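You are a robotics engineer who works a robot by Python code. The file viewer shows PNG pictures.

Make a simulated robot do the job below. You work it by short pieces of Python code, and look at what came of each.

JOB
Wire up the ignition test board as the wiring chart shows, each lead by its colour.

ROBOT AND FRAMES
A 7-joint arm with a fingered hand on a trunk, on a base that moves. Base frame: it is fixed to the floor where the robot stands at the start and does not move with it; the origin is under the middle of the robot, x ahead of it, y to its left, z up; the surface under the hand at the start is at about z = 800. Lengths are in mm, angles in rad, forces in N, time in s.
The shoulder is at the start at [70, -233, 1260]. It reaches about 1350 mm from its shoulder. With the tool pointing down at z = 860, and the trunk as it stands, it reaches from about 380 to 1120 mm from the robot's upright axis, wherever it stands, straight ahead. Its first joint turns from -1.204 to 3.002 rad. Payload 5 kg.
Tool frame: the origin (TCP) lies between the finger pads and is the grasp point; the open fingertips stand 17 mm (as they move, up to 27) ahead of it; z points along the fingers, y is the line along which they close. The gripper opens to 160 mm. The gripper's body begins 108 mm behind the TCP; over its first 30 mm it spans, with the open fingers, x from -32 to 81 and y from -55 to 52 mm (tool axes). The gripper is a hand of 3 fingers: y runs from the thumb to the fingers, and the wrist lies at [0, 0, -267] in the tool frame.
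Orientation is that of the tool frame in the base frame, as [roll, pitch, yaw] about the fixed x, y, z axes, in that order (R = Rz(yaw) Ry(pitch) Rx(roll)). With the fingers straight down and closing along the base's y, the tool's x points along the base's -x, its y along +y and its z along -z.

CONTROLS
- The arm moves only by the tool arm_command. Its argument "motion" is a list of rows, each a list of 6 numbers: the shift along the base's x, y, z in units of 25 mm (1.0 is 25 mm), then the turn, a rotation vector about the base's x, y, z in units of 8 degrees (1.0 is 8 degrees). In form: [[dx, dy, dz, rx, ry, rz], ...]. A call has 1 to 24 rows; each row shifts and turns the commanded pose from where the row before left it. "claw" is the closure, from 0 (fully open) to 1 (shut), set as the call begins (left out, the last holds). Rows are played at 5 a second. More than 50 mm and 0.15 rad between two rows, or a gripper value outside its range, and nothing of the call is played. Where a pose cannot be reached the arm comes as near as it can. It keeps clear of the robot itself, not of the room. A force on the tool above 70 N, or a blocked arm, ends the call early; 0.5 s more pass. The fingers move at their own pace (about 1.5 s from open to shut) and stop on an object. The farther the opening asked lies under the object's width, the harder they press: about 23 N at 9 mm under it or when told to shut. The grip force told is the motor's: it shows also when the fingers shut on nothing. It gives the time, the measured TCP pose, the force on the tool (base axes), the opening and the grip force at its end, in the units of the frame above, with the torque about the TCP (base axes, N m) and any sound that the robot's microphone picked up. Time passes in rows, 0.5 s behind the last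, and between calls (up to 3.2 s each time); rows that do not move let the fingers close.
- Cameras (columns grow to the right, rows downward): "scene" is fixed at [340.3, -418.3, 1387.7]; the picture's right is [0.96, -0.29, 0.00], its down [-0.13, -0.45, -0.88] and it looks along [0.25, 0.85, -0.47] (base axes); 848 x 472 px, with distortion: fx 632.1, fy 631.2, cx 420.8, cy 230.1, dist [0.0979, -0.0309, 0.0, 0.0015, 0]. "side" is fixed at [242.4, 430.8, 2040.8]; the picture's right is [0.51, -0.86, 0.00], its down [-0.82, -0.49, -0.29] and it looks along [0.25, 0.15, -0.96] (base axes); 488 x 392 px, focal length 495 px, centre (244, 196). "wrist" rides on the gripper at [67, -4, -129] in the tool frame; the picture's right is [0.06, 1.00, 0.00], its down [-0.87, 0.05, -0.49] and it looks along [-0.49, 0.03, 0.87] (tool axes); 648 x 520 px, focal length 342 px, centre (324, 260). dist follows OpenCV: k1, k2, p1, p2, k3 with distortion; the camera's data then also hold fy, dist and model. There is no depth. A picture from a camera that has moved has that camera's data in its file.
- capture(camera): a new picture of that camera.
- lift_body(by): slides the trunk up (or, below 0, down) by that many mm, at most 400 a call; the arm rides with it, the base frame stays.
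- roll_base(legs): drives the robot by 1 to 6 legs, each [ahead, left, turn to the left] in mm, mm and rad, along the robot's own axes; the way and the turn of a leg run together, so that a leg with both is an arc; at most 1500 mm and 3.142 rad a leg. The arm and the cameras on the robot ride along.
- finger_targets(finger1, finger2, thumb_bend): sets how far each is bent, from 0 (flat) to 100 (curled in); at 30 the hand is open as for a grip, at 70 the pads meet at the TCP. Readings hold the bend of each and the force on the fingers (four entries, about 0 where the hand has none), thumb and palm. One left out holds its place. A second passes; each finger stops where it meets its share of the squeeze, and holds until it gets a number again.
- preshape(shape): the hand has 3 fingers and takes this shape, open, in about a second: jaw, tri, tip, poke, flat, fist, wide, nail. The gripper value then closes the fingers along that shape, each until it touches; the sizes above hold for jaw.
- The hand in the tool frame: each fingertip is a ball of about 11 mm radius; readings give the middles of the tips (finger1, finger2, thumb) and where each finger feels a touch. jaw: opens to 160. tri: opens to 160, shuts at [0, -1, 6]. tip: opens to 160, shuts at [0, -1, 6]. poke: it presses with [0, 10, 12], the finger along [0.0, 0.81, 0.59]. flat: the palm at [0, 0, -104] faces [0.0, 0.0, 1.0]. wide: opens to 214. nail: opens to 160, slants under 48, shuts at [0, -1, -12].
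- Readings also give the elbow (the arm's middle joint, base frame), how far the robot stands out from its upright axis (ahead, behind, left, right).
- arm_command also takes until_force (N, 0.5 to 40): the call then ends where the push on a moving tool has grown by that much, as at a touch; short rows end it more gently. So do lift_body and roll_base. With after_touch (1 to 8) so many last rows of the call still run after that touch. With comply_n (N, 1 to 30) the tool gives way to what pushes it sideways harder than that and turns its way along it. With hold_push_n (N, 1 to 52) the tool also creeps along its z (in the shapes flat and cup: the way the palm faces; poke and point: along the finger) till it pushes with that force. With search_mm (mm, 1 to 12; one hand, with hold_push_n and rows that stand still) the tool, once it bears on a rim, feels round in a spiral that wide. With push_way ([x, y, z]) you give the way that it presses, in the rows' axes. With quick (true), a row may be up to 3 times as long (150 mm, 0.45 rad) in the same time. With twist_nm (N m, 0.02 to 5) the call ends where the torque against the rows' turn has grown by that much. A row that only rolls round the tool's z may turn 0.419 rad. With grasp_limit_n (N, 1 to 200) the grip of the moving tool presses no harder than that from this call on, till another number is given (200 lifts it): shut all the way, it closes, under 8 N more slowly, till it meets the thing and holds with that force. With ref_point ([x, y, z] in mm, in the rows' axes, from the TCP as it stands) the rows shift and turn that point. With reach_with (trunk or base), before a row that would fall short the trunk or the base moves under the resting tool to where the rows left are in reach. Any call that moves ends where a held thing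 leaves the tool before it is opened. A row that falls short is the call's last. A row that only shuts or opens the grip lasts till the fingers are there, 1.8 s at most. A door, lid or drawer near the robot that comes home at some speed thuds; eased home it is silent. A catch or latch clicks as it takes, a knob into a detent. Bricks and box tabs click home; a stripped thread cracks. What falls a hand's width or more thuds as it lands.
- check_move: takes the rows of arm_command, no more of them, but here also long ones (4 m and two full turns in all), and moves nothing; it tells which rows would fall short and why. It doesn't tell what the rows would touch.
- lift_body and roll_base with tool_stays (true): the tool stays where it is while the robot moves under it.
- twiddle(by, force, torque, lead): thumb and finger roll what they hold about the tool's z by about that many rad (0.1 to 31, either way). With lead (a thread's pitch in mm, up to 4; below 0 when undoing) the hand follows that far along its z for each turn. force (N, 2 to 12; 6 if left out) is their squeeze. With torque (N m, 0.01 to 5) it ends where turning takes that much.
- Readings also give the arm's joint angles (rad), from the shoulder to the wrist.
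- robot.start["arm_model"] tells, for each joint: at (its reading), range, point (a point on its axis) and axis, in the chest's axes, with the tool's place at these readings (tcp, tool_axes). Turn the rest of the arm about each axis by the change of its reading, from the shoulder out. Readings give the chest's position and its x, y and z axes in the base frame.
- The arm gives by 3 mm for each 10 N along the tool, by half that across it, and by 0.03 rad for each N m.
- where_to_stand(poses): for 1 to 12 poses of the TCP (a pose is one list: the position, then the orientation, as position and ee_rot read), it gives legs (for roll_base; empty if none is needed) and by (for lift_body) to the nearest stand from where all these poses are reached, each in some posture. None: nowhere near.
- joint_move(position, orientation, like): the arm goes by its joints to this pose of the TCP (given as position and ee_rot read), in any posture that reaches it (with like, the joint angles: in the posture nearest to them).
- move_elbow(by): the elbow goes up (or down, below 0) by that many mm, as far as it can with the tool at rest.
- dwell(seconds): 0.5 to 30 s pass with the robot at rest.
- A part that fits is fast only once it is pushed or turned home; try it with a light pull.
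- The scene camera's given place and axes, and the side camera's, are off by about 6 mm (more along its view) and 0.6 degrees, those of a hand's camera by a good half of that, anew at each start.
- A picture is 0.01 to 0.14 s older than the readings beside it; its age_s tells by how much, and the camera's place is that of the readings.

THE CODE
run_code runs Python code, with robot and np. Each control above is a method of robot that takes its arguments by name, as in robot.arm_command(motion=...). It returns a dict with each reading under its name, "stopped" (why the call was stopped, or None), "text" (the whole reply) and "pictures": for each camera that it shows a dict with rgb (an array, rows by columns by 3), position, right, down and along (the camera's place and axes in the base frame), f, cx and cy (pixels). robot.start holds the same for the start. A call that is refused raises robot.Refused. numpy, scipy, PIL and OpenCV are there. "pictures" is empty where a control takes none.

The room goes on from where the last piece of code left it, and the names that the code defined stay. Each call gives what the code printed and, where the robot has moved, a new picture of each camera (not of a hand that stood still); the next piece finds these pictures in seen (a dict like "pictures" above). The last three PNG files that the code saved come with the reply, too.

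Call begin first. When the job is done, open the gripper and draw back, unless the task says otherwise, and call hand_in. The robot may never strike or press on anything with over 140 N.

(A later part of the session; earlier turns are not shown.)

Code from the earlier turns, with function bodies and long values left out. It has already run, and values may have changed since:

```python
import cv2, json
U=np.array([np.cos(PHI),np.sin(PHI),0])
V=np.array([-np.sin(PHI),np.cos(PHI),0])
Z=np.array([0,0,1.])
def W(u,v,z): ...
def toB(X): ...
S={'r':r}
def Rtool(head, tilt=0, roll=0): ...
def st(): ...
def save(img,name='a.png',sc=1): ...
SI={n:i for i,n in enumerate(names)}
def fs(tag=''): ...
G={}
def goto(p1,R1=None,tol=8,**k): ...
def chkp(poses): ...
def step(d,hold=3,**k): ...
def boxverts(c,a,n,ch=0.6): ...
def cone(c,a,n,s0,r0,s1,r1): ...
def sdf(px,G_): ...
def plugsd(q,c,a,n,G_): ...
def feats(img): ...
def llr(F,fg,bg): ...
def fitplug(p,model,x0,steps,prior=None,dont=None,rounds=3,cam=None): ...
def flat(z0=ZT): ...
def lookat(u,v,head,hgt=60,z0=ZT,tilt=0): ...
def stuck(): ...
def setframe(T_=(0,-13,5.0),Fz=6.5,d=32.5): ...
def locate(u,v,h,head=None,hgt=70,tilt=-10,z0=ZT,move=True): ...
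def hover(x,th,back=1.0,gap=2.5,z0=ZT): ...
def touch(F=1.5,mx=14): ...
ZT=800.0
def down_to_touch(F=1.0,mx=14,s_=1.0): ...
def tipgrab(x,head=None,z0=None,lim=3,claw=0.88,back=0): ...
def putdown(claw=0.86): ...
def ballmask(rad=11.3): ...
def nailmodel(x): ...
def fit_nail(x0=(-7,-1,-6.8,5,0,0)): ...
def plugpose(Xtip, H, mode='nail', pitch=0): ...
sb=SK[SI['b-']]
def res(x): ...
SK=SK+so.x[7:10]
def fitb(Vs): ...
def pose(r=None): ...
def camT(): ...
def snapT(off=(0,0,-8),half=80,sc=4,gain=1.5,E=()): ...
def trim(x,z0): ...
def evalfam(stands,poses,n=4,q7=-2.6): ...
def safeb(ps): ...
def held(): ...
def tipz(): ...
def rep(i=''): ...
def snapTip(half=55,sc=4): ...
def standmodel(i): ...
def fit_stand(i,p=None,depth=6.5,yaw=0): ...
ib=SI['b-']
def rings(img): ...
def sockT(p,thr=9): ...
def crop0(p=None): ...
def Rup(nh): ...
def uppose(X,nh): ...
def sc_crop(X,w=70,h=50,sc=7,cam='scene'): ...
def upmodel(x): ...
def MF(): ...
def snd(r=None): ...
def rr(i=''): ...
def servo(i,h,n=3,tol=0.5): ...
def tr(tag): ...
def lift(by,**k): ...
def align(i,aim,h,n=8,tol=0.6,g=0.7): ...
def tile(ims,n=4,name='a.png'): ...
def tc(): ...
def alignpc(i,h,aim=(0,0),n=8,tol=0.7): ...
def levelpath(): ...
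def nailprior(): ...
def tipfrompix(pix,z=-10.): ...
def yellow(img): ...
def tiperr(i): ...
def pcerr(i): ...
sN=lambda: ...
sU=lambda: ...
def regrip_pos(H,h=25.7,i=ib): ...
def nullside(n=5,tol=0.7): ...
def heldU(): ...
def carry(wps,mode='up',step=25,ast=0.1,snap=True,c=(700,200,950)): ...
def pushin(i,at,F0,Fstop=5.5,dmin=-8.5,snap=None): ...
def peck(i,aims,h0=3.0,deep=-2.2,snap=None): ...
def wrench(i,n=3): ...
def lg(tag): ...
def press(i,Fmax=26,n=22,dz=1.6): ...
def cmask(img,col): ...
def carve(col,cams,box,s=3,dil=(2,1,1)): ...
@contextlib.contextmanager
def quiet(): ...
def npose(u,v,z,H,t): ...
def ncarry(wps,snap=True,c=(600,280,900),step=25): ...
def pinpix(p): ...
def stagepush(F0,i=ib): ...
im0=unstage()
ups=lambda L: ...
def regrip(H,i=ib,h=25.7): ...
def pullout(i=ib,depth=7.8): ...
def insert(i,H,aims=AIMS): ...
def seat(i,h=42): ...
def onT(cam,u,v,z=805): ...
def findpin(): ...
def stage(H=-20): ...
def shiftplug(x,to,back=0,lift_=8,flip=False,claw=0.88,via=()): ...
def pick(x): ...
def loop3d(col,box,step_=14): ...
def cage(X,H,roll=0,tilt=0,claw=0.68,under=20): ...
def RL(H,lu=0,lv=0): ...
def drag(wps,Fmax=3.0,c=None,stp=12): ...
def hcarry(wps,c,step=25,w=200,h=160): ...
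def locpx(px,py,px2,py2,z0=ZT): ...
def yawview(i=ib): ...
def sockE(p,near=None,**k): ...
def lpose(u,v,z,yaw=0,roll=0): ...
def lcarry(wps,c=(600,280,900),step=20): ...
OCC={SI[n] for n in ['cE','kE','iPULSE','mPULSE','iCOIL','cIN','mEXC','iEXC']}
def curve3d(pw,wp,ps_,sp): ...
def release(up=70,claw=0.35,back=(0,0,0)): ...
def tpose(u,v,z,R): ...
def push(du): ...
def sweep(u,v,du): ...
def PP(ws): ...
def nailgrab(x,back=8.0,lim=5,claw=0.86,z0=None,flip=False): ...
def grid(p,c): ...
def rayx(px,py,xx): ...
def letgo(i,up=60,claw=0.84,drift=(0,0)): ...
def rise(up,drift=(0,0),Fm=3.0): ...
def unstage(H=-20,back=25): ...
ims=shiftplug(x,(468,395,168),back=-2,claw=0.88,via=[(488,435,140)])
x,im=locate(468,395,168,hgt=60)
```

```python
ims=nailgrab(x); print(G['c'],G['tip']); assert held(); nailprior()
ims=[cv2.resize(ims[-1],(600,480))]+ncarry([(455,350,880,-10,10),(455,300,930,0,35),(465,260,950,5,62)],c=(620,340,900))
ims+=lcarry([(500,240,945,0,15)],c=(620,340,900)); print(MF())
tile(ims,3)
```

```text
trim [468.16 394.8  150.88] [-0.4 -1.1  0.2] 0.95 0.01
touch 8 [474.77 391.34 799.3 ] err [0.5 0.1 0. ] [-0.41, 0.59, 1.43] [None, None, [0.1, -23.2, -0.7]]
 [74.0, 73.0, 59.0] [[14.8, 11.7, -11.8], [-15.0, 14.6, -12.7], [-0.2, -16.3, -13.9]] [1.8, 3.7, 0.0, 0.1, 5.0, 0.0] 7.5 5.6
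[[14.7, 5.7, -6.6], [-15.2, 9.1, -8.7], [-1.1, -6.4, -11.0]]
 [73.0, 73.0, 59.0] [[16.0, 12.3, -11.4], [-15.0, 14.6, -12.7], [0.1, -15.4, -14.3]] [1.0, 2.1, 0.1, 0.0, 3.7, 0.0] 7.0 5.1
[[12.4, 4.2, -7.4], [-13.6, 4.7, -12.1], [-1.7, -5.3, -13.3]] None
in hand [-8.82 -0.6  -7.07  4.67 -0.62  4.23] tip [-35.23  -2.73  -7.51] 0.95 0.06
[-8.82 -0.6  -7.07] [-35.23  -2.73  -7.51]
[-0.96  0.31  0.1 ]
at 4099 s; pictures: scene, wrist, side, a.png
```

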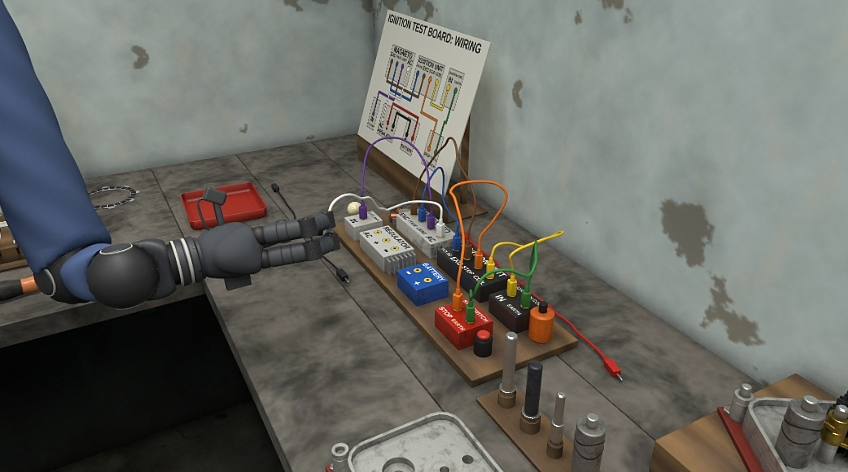

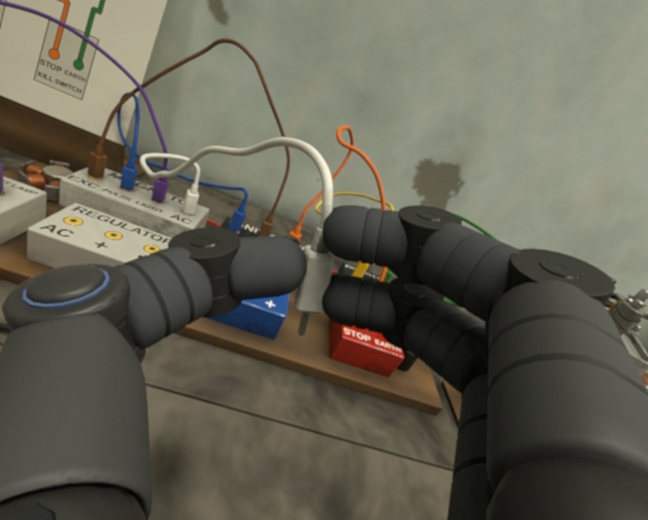

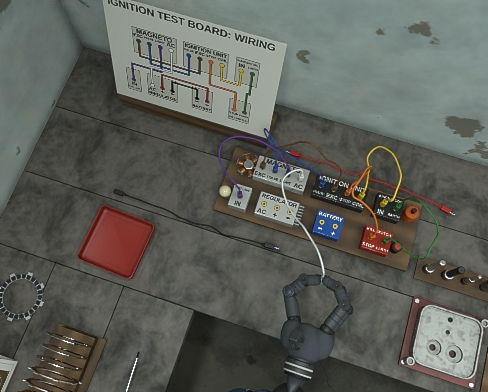

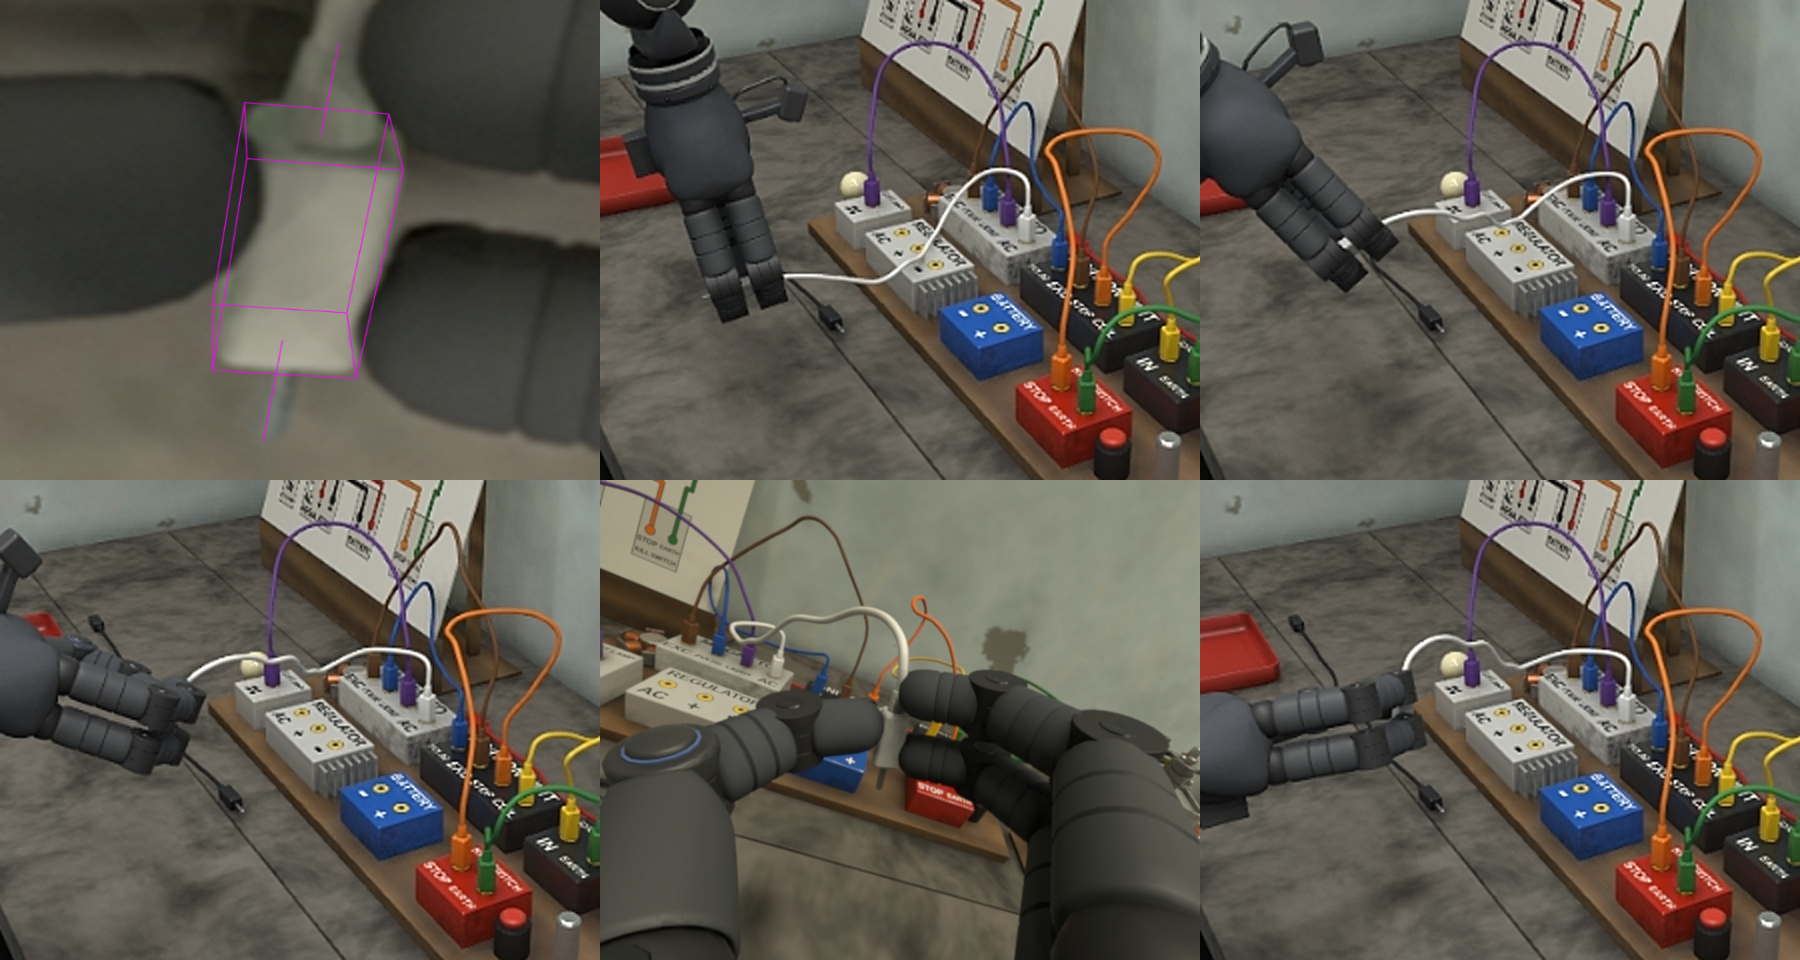

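```python
ims2=lcarry([(560,245,915,0,20),(600,255,888,0,14),(631,260,859,0,0)],c=(680,340,900))
im=findpin(); fs(); print(MF())
print(chkp([lpose(620,230,860,22,0),lpose(661,243,842,22,0)]),chkp([lpose(620,290,860,-22,0),lpose(661,277,842,-22,0)]))
tile(ims2[0::2]+ims2[1::2],3); save(im,'b.png')
```

```text
pin [301.03 332.8 ] 23.75 pitch 9.8 [-36.74  -4.54 -11.43]
 [74.0, 73.0, 60.0] [[14.8, 12.4, -12.7], [-15.3, 12.9, -12.5], [0.2, -15.1, -13.1]] [1.3, 2.3, 0.0, 0.0, 3.3, 0.0] 5.9 4.5
[ 0.12 -0.17 -0.17]
True True
at 4103 s; pictures: scene, wrist, side, a.png, b.png
```

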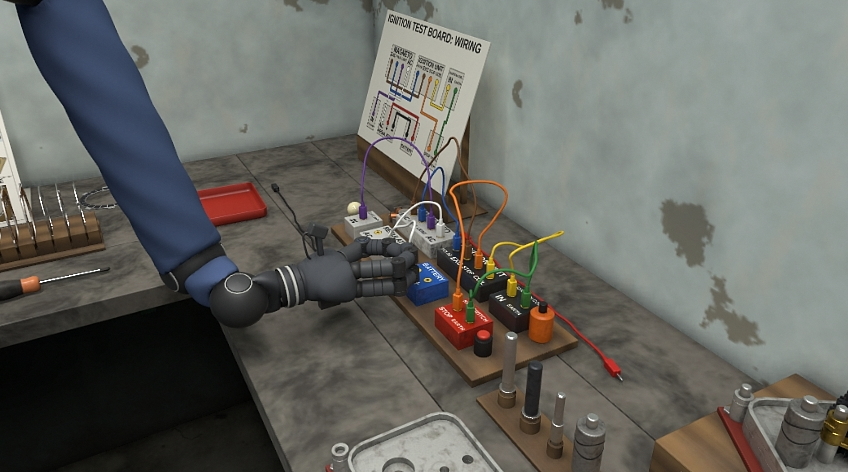

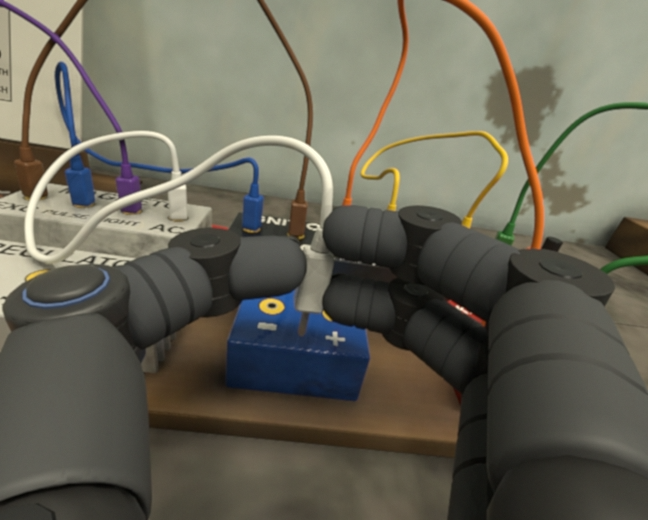

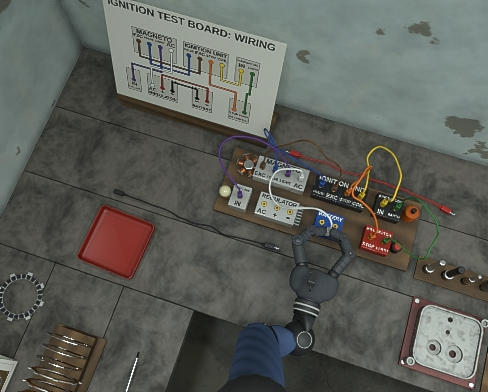

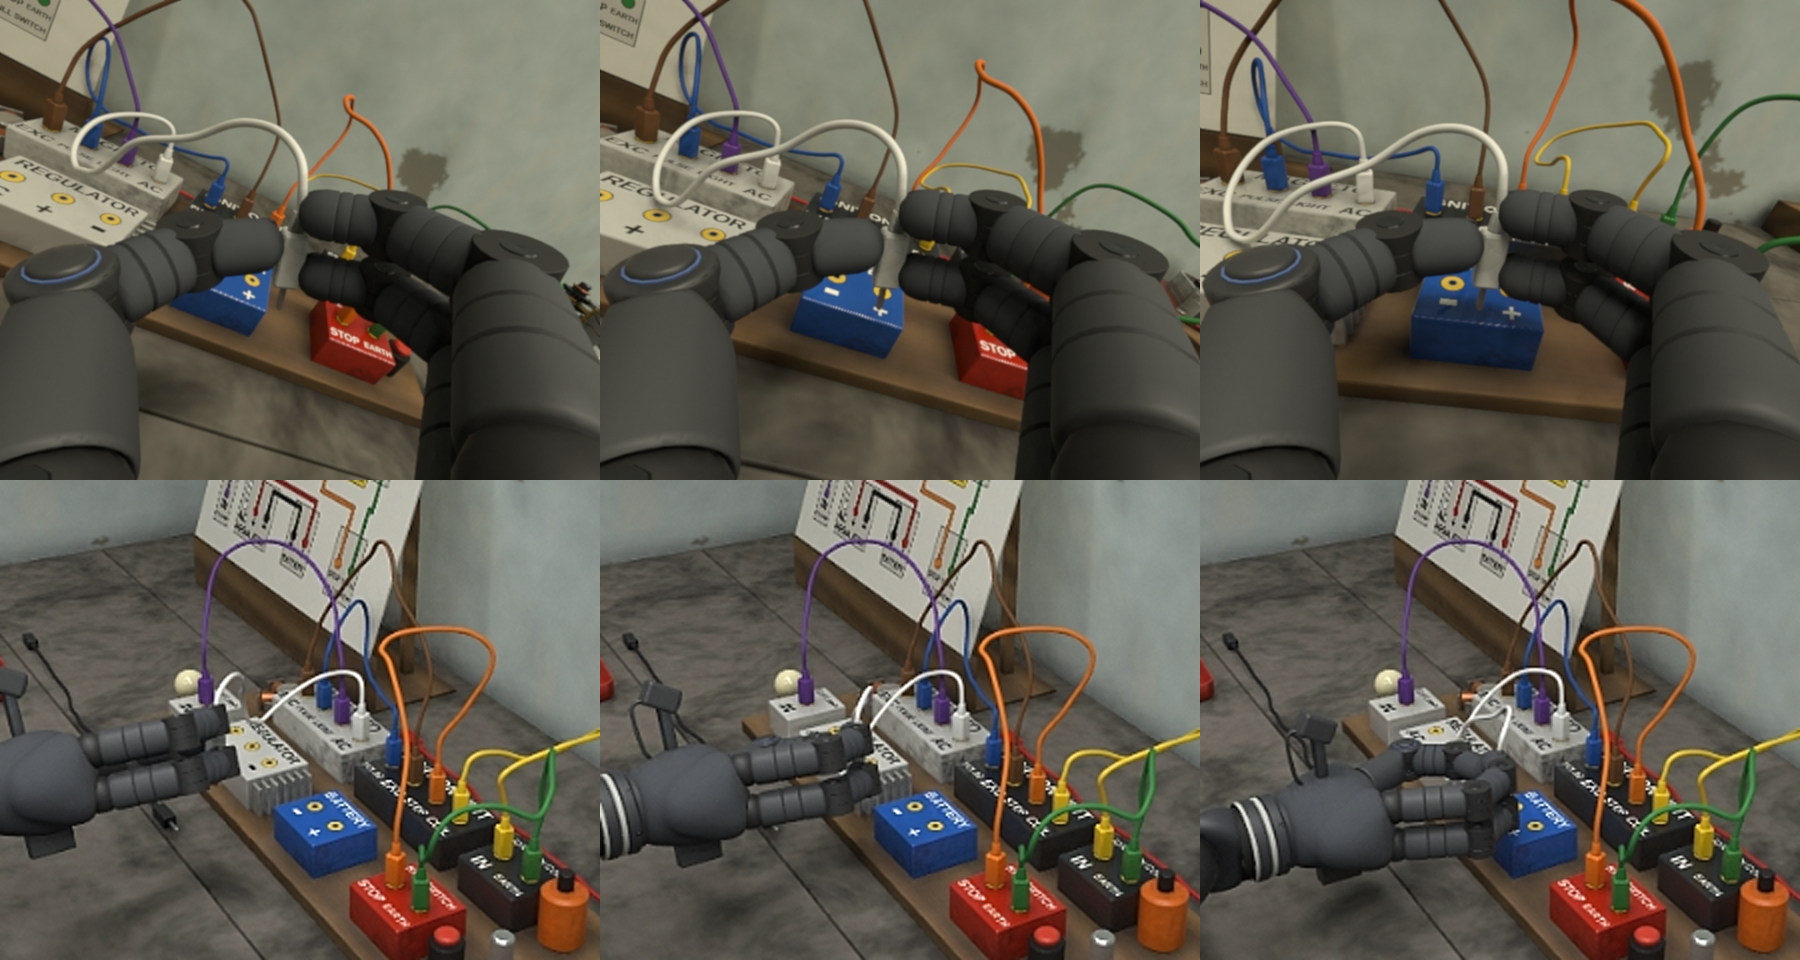

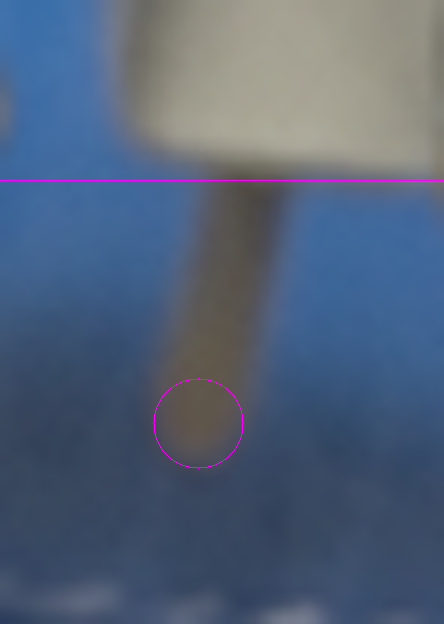

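```python
G['a']=np.array([-np.cos(np.radians(6.5)),-np.sin(np.radians(6.5)),0]); G['pitch']=13; print(tipfrompix(np.array([301.0,332.3]),-13.3))
with quiet(): goto(*plugpose(sb+Z*12-U*8,0),step=15); goto(*plugpose(sb+Z*7,0),step=15)
ok,ims,F0,at=peck(ib,[(-0.5,0),(-2.3,0),(1.3,0),(-1,-1.8),(-1,1.8)],deep=-2.8,snap=sN); print(ok,at)
tile(ims,4)
```

```text
[-34.8   -4.54 -13.3 ]
aim (-0.5, 0) at [-0.6  0.1  2.5]: [-0.9  0.2  2.5] F-0.2 [-0.8 -0.   1. ] F-0.2 [ 0.5  0.2 -1.1] F-0.6 [ 1.6  0.6 -2.9] F-0.5
True [1.59 0.6 ]
at 4110 s; pictures: scene, wrist, side, a.png
```

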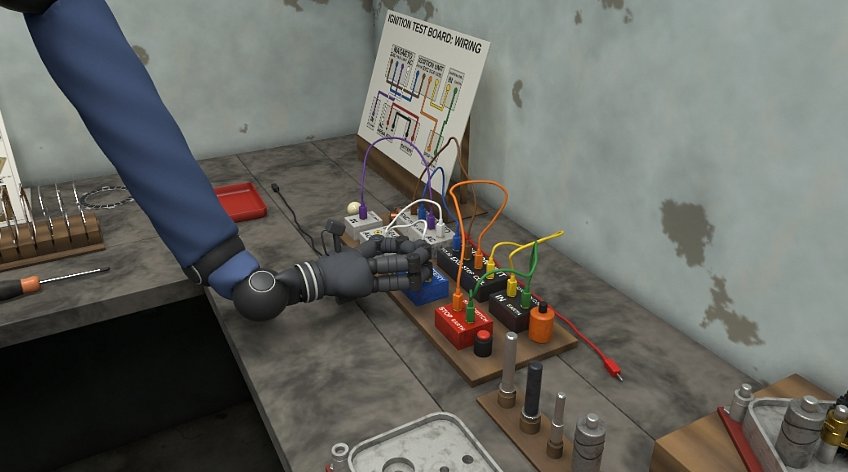

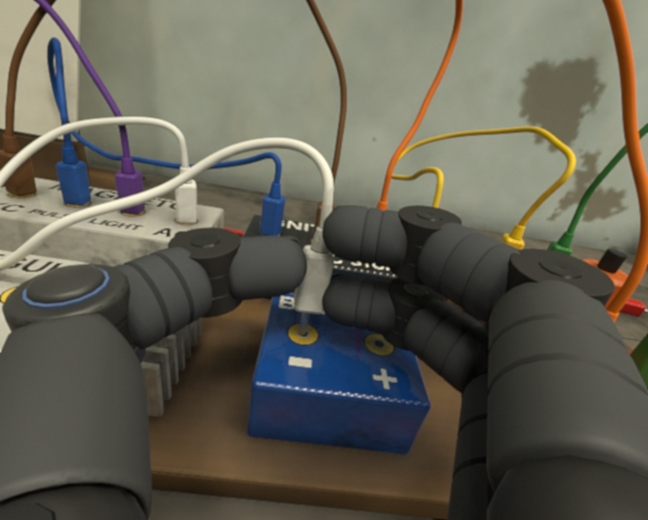

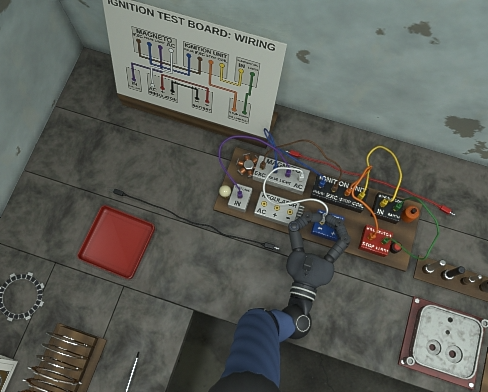

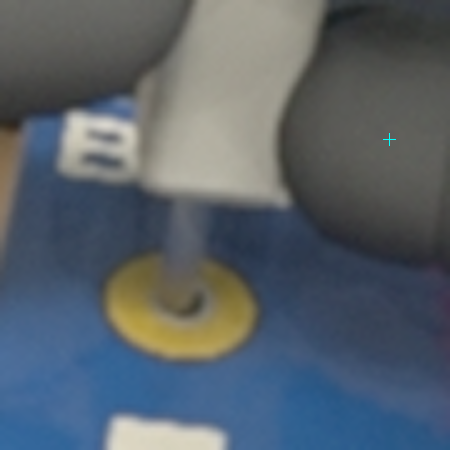

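```python
for k in range(3):
    step(-V*0.2-Z*0.9,3); d,p=tiperr(ib); F=MF()-F0; print(toB(d).round(1),F.round(1))
    if F[2]>2.5 or d[2]<-4.5: break
im0=sN(); assert d[2]<-3.8
G['tip']=G['tip']+np.array([1.0,0,0])
ims=[im0,stagepush(F0)]
ims.append(unstage(-10)); 
tile([cv2.resize(im,(475,475)) for im in ims]+[yawview()],4)
```

```text
[-0.9  1.2 -1.6] [-0.2 -0.3  0.2]
[ 0.1  0.7 -3.5] [0.4 0.3 0.5]
[-0.3  0.5 -3.3] [0.7 0.1 0. ]
Traceback (most recent call last):
  File "code301", line 4, in <module>
    im0=sN(); assert d[2]<-3.8
                     ^^^^^^^^^
AssertionError
at 4113 s; pictures: scene, wrist, side
```

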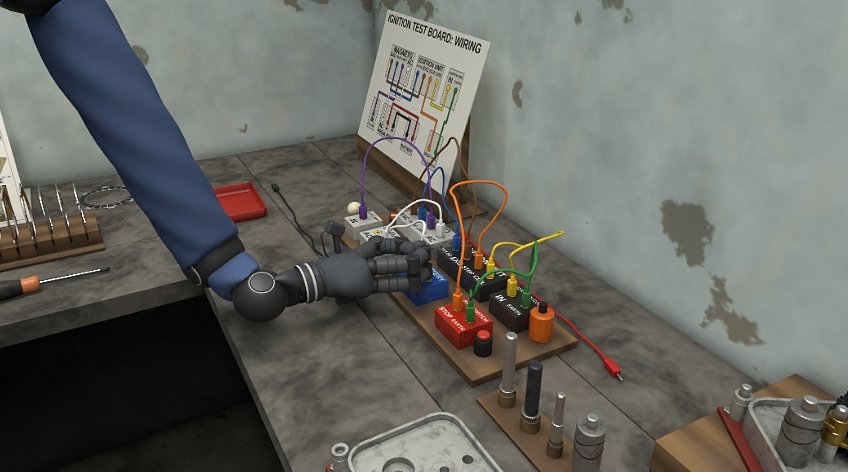

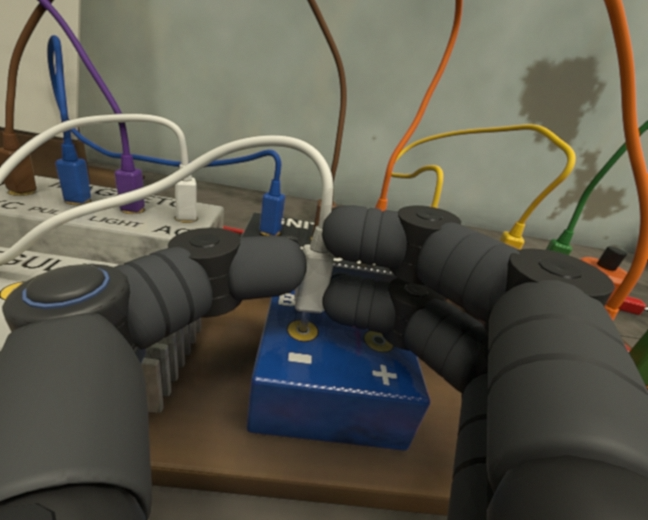

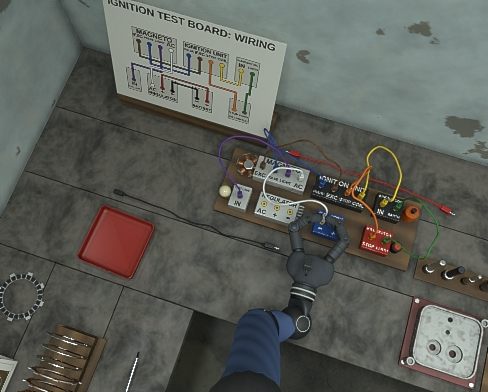

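```python
step(-Z*1.2,3); d,p=tiperr(ib); print(toB(d).round(1),(MF()-F0).round(1))
im0=sN()
G['tip']=G['tip']+np.array([1.0,0,0])
ims=[im0,stagepush(F0)]
ims.append(unstage(-10)); 
tile([cv2.resize(im,(475,475)) for im in ims]+[yawview()],4)
```

```text
[-1.3  0.1 -4.1] [0.7 0.7 2.6]
[-1.2  0.5 -3.2] F[0.5 1.  2.7] 
[-2.9  0.1 -3.7] F[1.8 1.1 4.8] 
[-3.5 -0.1 -6.1] F[1.8 2.3 4.5] 
[-4.4 -0.2 -7.7] F[1.4 2.3 3.3] 
[-4.2 -0.  -8.2] F[0.2 2.3 6.3]
at 4136 s; pictures: scene, wrist, side, a.png
```

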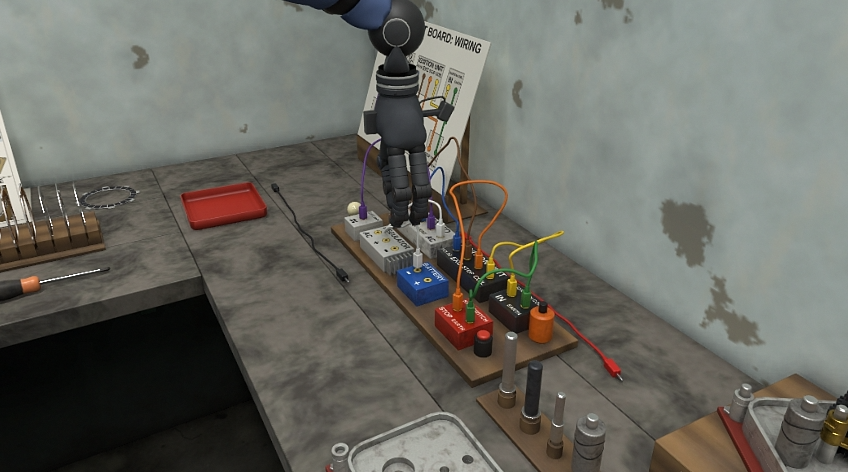

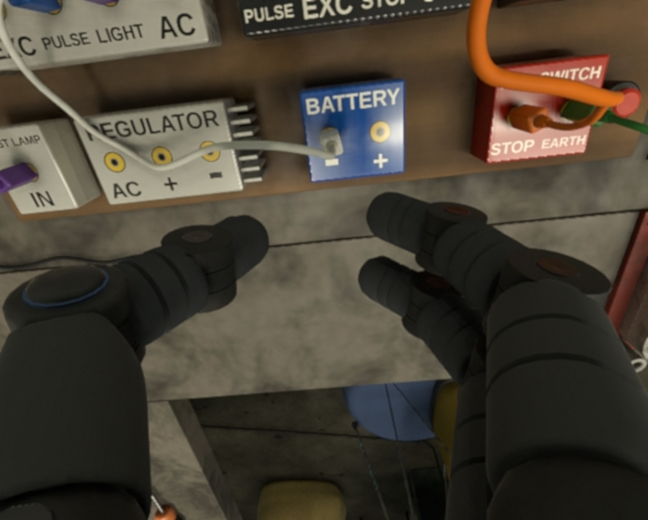

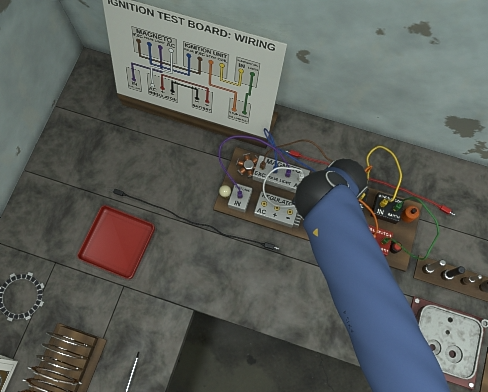

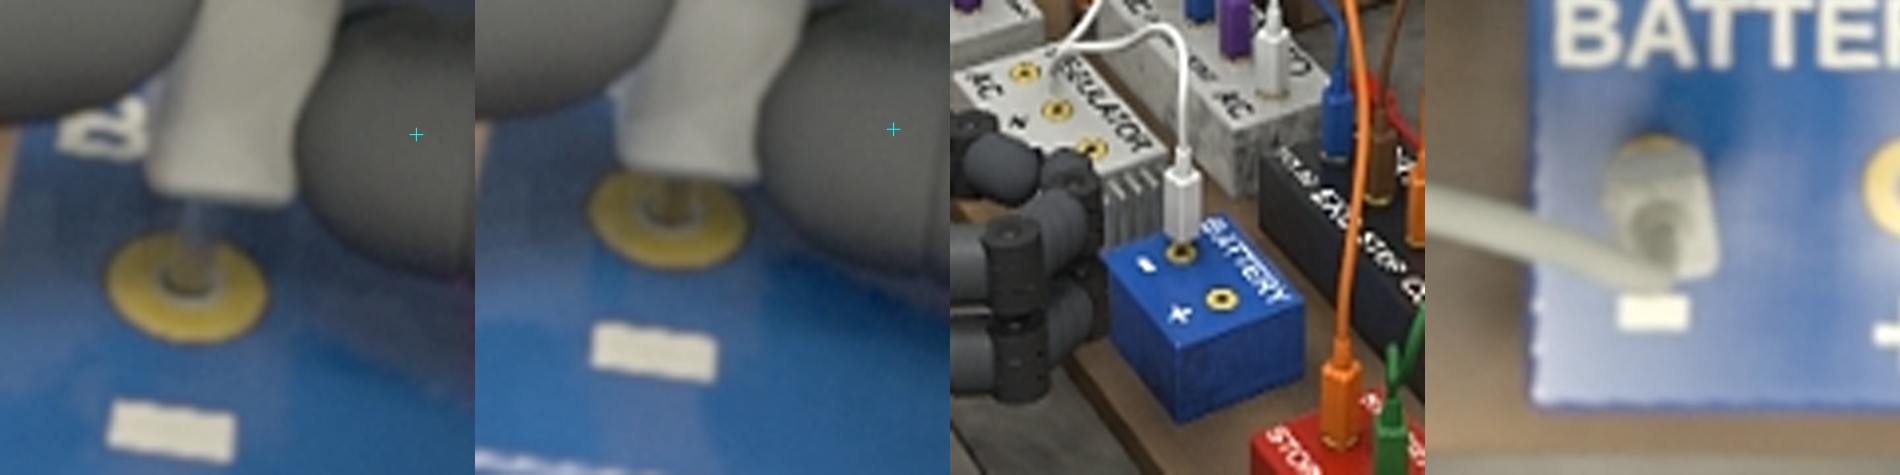

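```python
goto(W(585,295,960),Rtool(20,0)); goto(W(590,295,950),Rtool(67,0)); print(MF())
ims0=regrip(67); ims0+=pullout()
it=SI['rAC']; print(toB(SK[it]))
ims=carry([(661,277,885,67),(615,305,900,67),(590,370,910,70),(590,427,905,72),(625,430,890,72),(661,427,880,72)],c=(690,400,920))
print(MF()); tile(ims,3)
```

```text
[ 0.59 -0.13  0.2 ]
pinch [69.0, 73.0, 68.0] [[14.9, 12.3, 6.4], [-14.5, 1.7, 2.4], [0.1, -13.3, 4.3]] [7.2, 0.0, 0.0, 0.0, 7.6, 0.0] 4.2 11.7
[-0.31  0.25  0.05] [[10.2, 6.2, 6.0], None, [5.2, -6.4, 3.4]]
side 1 [ 0.13 -0.01  0.07]
tip [ 7.23 -0.84 39.02]
['26.4 F-2.3 ', '30.6 F-0.7 ', '31.9 F-0.2 ', '34.8 F-0.1 ', '35.6 F-0.3 ', '36.6 F-0.3 ']
out [69.0, 73.0, 69.0] [[15.6, 12.9, 6.4], [-14.5, 1.7, 2.4], [0.2, -12.9, 4.1]] [8.2, 0.0, 0.0, 0.0, 8.9, 0.0] 3.0 12.0
[661.86 427.23 847.39]
pose error (np.float64(4.9413973378284), np.float64(0.5109344918095399))
pose error (np.float64(4.098843443113245), np.float64(0.17629381680071937))
[ 0.42 -0.4  -0.1 ]
at 4162 s; pictures: scene, wrist, side, a.png
```

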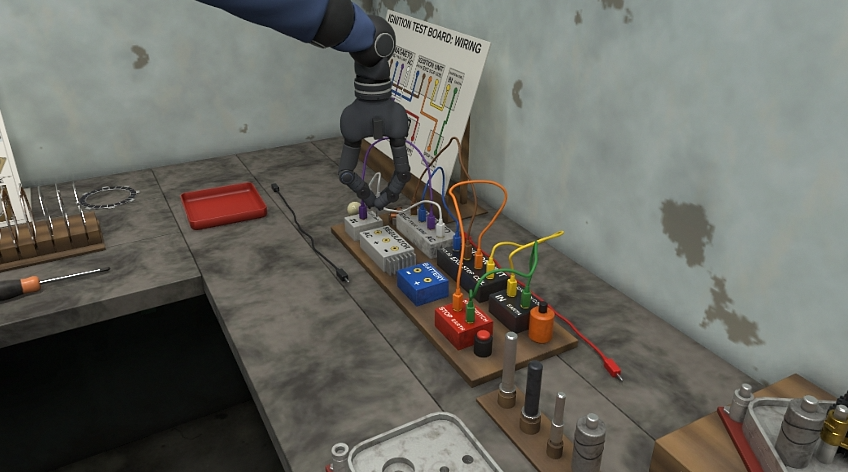

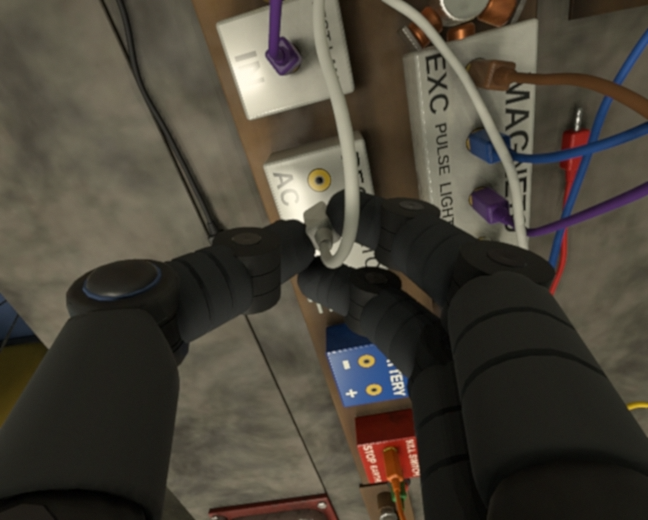

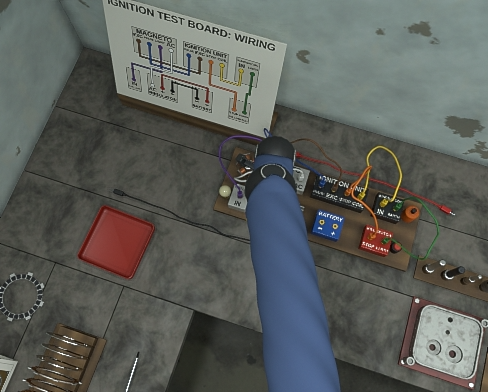

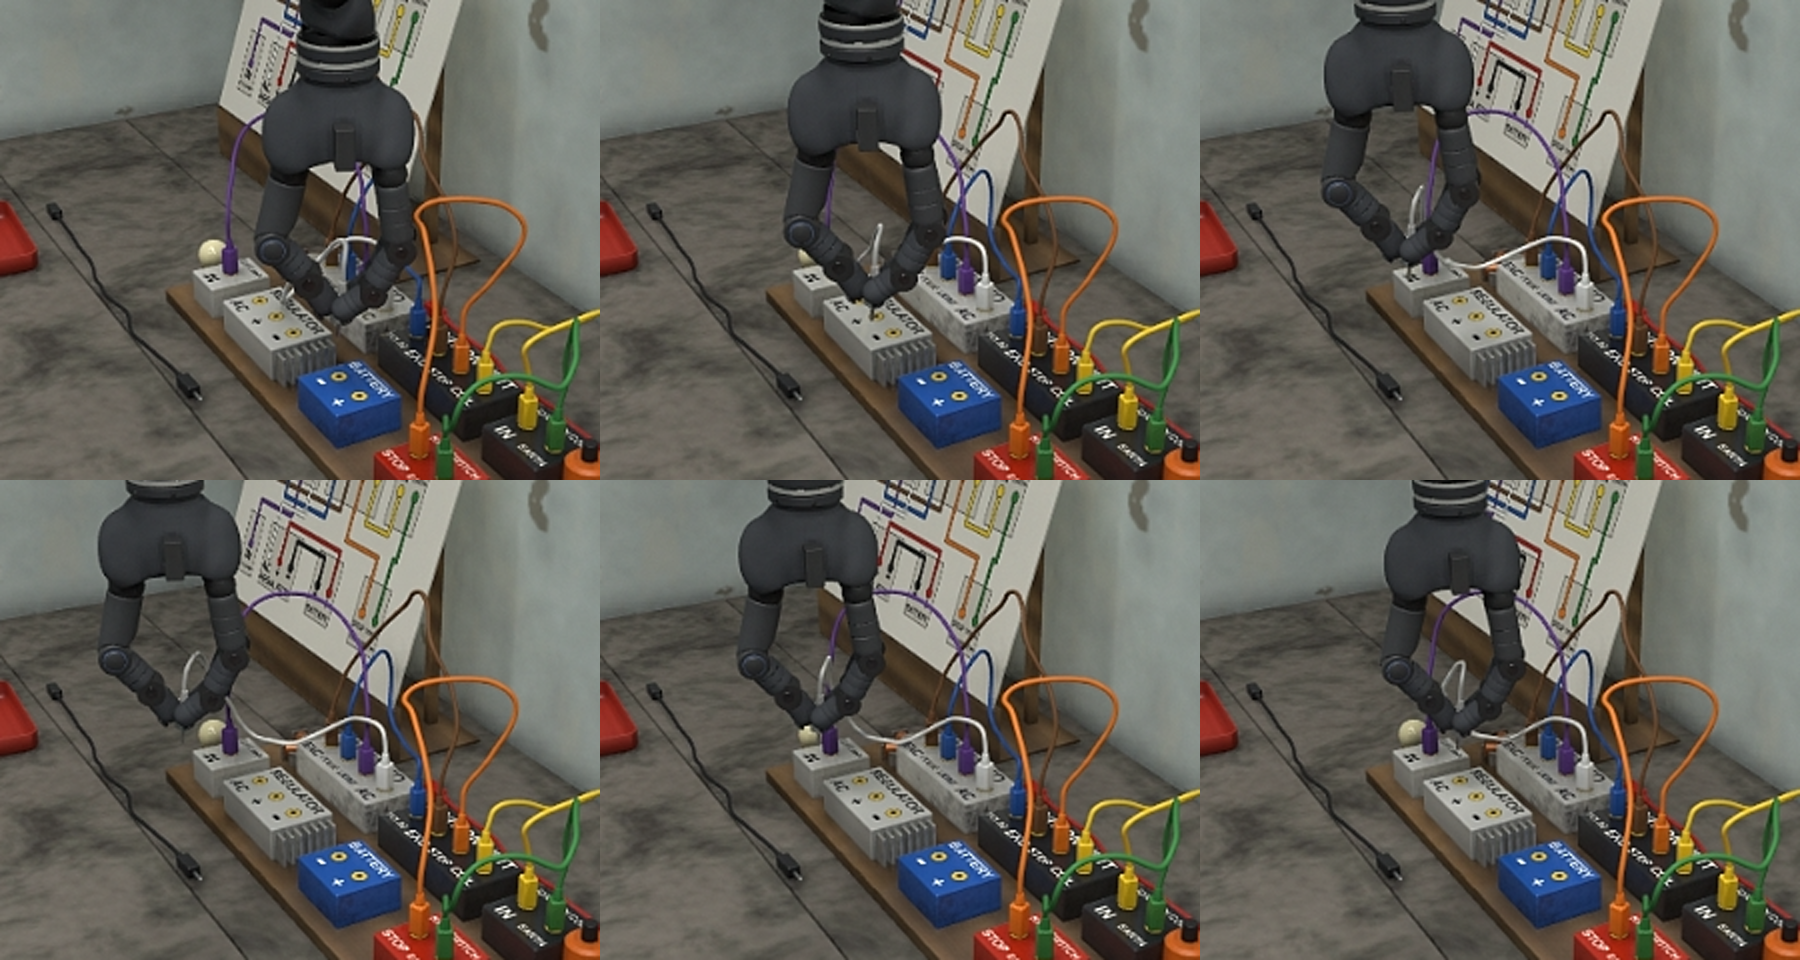

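```python
ok,ims=insert(it,72); print(MF())
tile(ims[-3:]+[sc_crop(SK[it]+Z*20,45,45,6)],4)
```

```text
aim (0, 0) at [-0.2  0.6  2.1]: [ 0.1 -0.1  2.1] F0.0 [ 0.2 -0.1  2.1] F0.2 [0.  0.1 0.1] F0.0 [ 0.   0.5 -1. ] F0.2 [ 0.2 -0.  -2.6] F0.3
True [ 0.2 -0. ]
[ 0.1  0.2 -1.4] F[ 1.2 -0.2  1.1] 
[ 0.6  0.  -3.8] F[ 0.4 -0.4  0.8] 
[ 0.5  0.2 -3.7] F[ 0.7 -0.3  2.8] 
[ 0.3  0.4 -5.3] F[ 0.2 -0.3  3.5] 
[ 0.6  0.  -6.2] F[-0.1  0.2  5.5] 
[-0.39  0.66  5.23]
at 4179 s; pictures: scene, wrist, side, a.png
```

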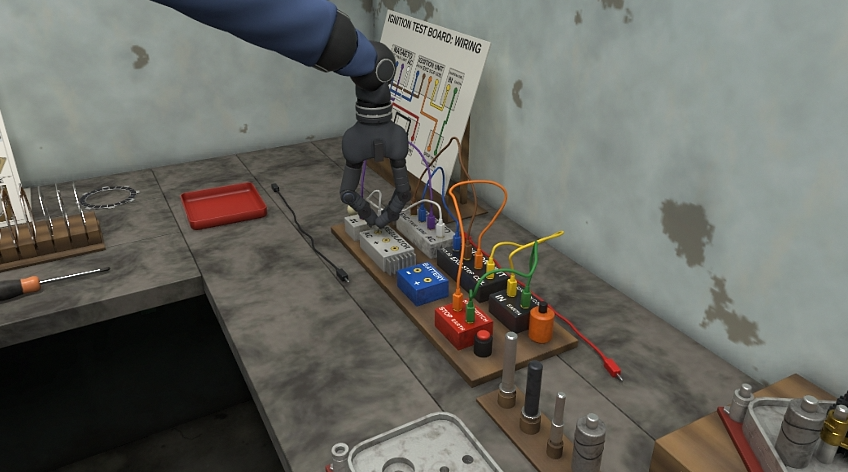

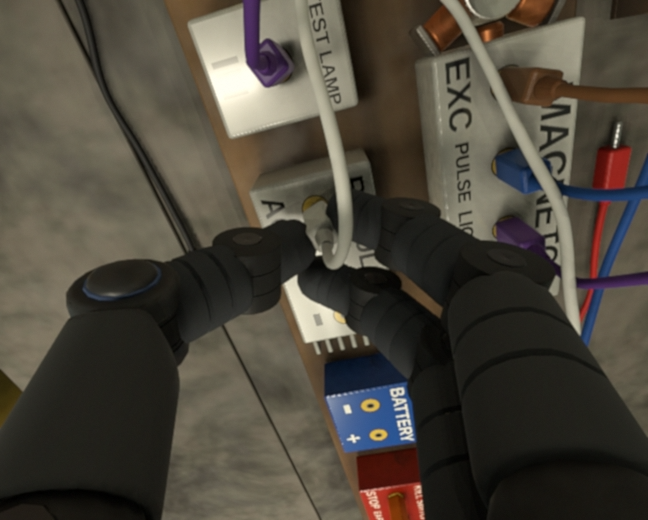

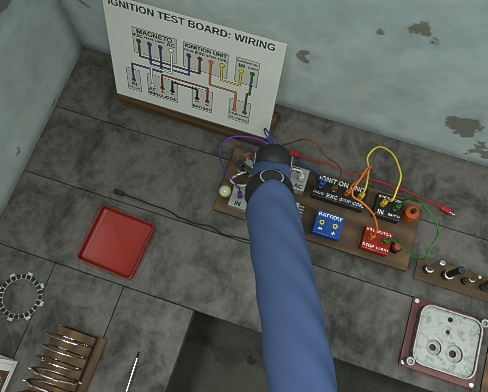

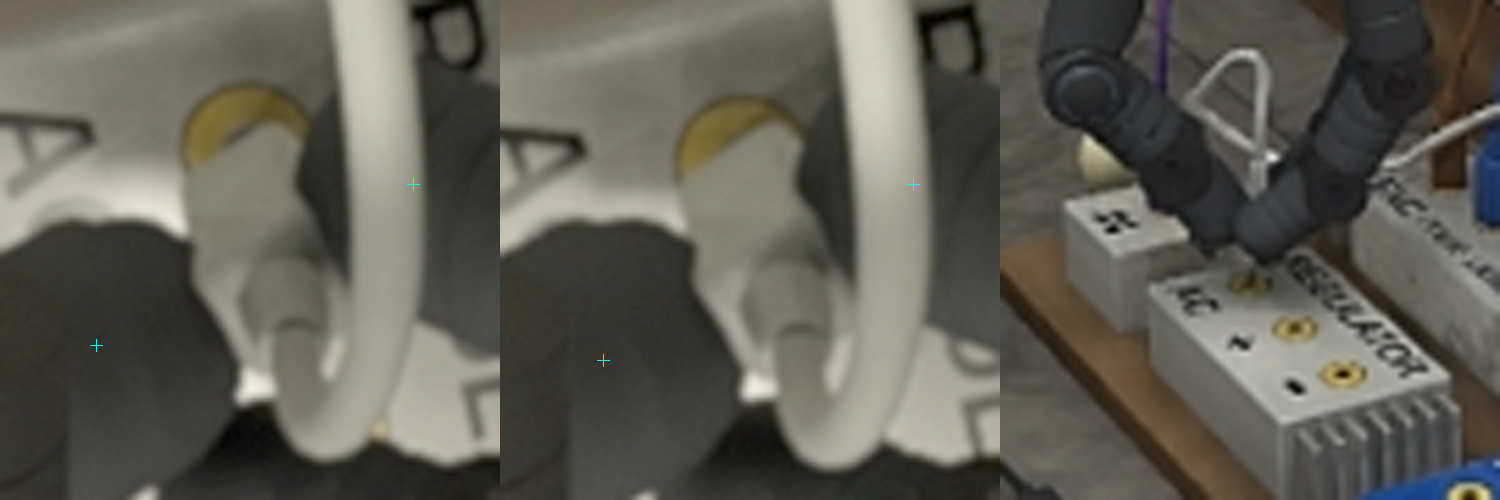

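```python
S['freeze']=S['e'].copy()
got,ims=seat(it); print(got)
if got: ok=letgo(it,63,drift=(-5,-10)); OCC.add(it); S['freeze']=None
tile(ims+[sc_crop(SK[it]+Z*20,45,45,6)],4)
```

```text
shut [70.0, 72.0, 70.0] [[14.5, 9.9, 6.5], [-14.9, 5.0, 5.3], [0.4, -8.1, 5.1]] [6.5, 0.0, 0.0, 0.1, 6.3, 0.0] 0.1 10.2
0 [-0.  -0.9 43. ] [0.8 0.4 2.8] [-11. -30.  31.] 7.9 6.5  []
1 [-1.  -0.5 41.6] [1.5 0.5 3.6] [-18.  16.   7.] 8.8 6.8  []
2 [-0.9 -0.4 39.7] [ 0.8 -0.3  3.8] [ 22. -26.  17.] 8.3 7.4  []
3 [-1.2 -0.7 39.6] [ 1.  -0.   5.9] [ 25. -54.  14.] 9.5 7.8  []
4 [-2.4 -0.7 38.3] [2.  0.3 6.9] [19. 10.  0.] 10.9 7.4  []
5 [-0.7 -1.  38.1] [ 1.3 -0.5  9.4] [  7. -65. -13.] 11.2 8.9  []
6 [-2.1 -1.5 37.2] [ 2.1 -0.3 10.5] [  2. -23.  10.] 12.4 8.5  []
7 [-0.5 -0.7 36.4] [ 1.9 -0.4 11.8] [ 70. -54.  -3.] 13.1 9.3  []
8 [-1.4 -2.6 31.7] [2.9 0.5 7.1] [-35. -12. -21.] 12.6 7.2  ['heard: snap']
True
last [-1.5 -2.7 31.2] [ 2.7 -0.8 11.5] []
off [651. 408. 956.] [-0.1 -0.3 -0.1]
at 4212 s; pictures: scene, wrist, side, a.png
```

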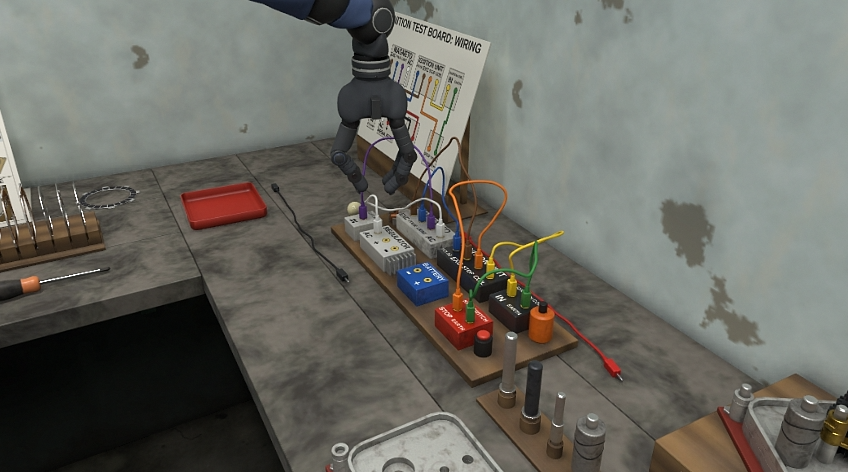

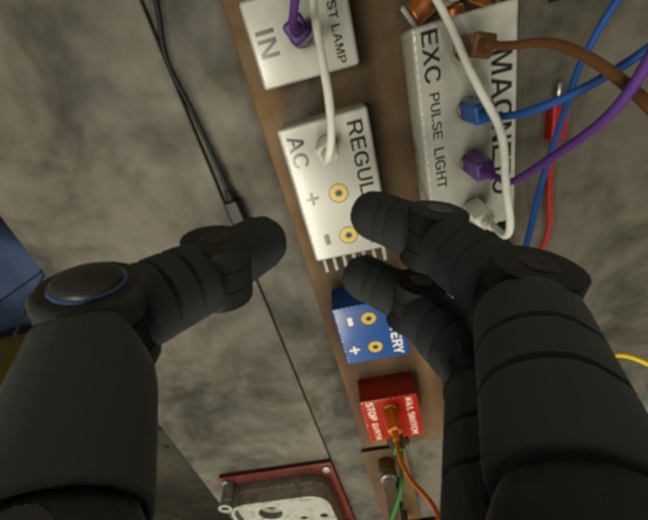

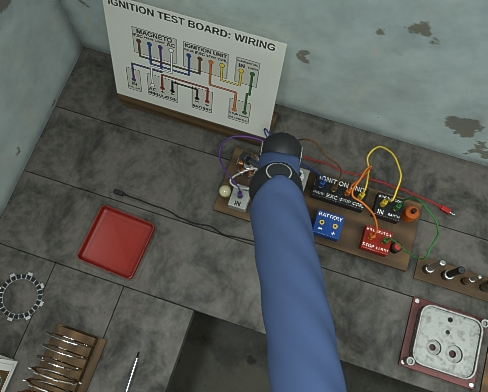

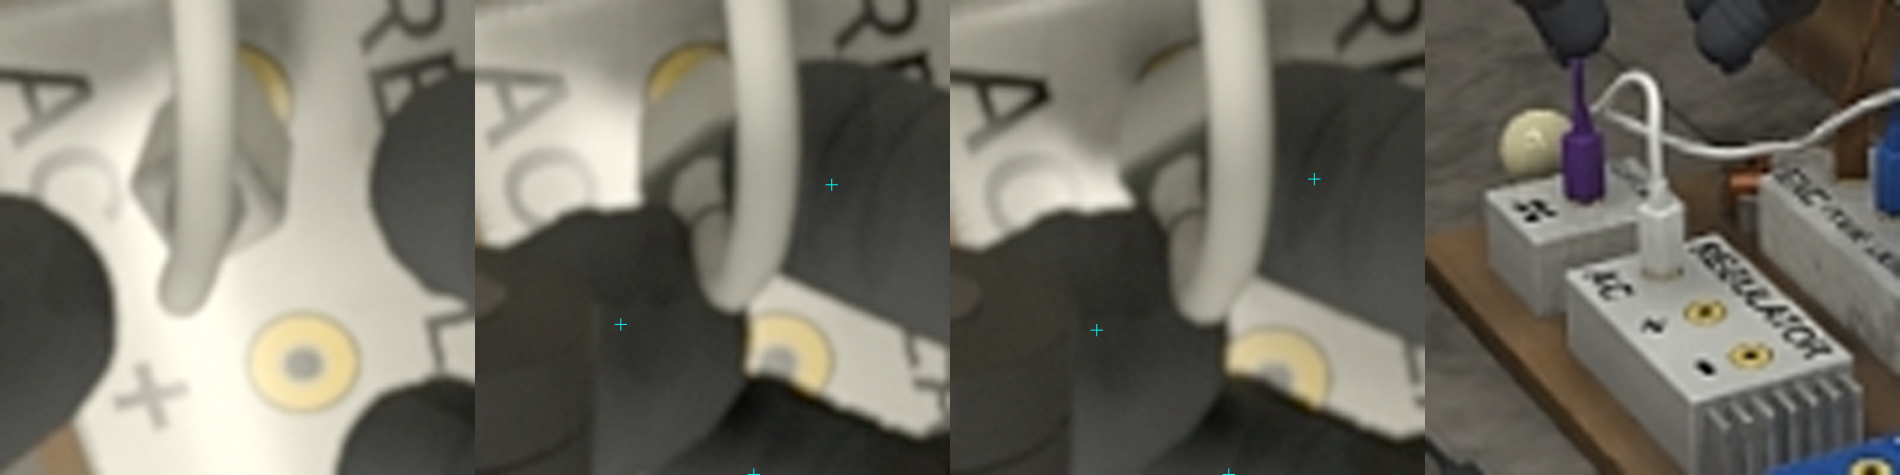

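```python
rise(18,(-50,-10))
goto(W(540,380,940),Rtool(80,0))
print(chkp(PP([(569,385,890,90,0,0),(569,385,817,90,0,0),(500,300,825,85,0,0),(480,170,825,90,0,0)])))
goto(*lookat(569,385,80,55,ZT,-5)); st()
x,im=locate(569,385,270,move=False); save(im,'a.png')
```

```text
off [601. 400. 977.] [-0.3 -0.3  0.2]
True
pose error (np.float64(5.91156142352781), np.float64(0.42320799694547634))
tcpB [559.6  350.25 857.3 ] zB [-0.02, -0.08, -1.0] xB [0.17, 0.98, -0.08] F [0.3, 0.5, 0.0] w 27.0 g 0.1 q [-0.326, 2.386, -1.019, 1.518, -0.209, 0.843, -2.775] elb [ 177.79  233.79 1457.6 ] None
plug [570.05 384.15 271.08] 0.99 0.09
at 4216 s; pictures: scene, wrist, side, a.png
```

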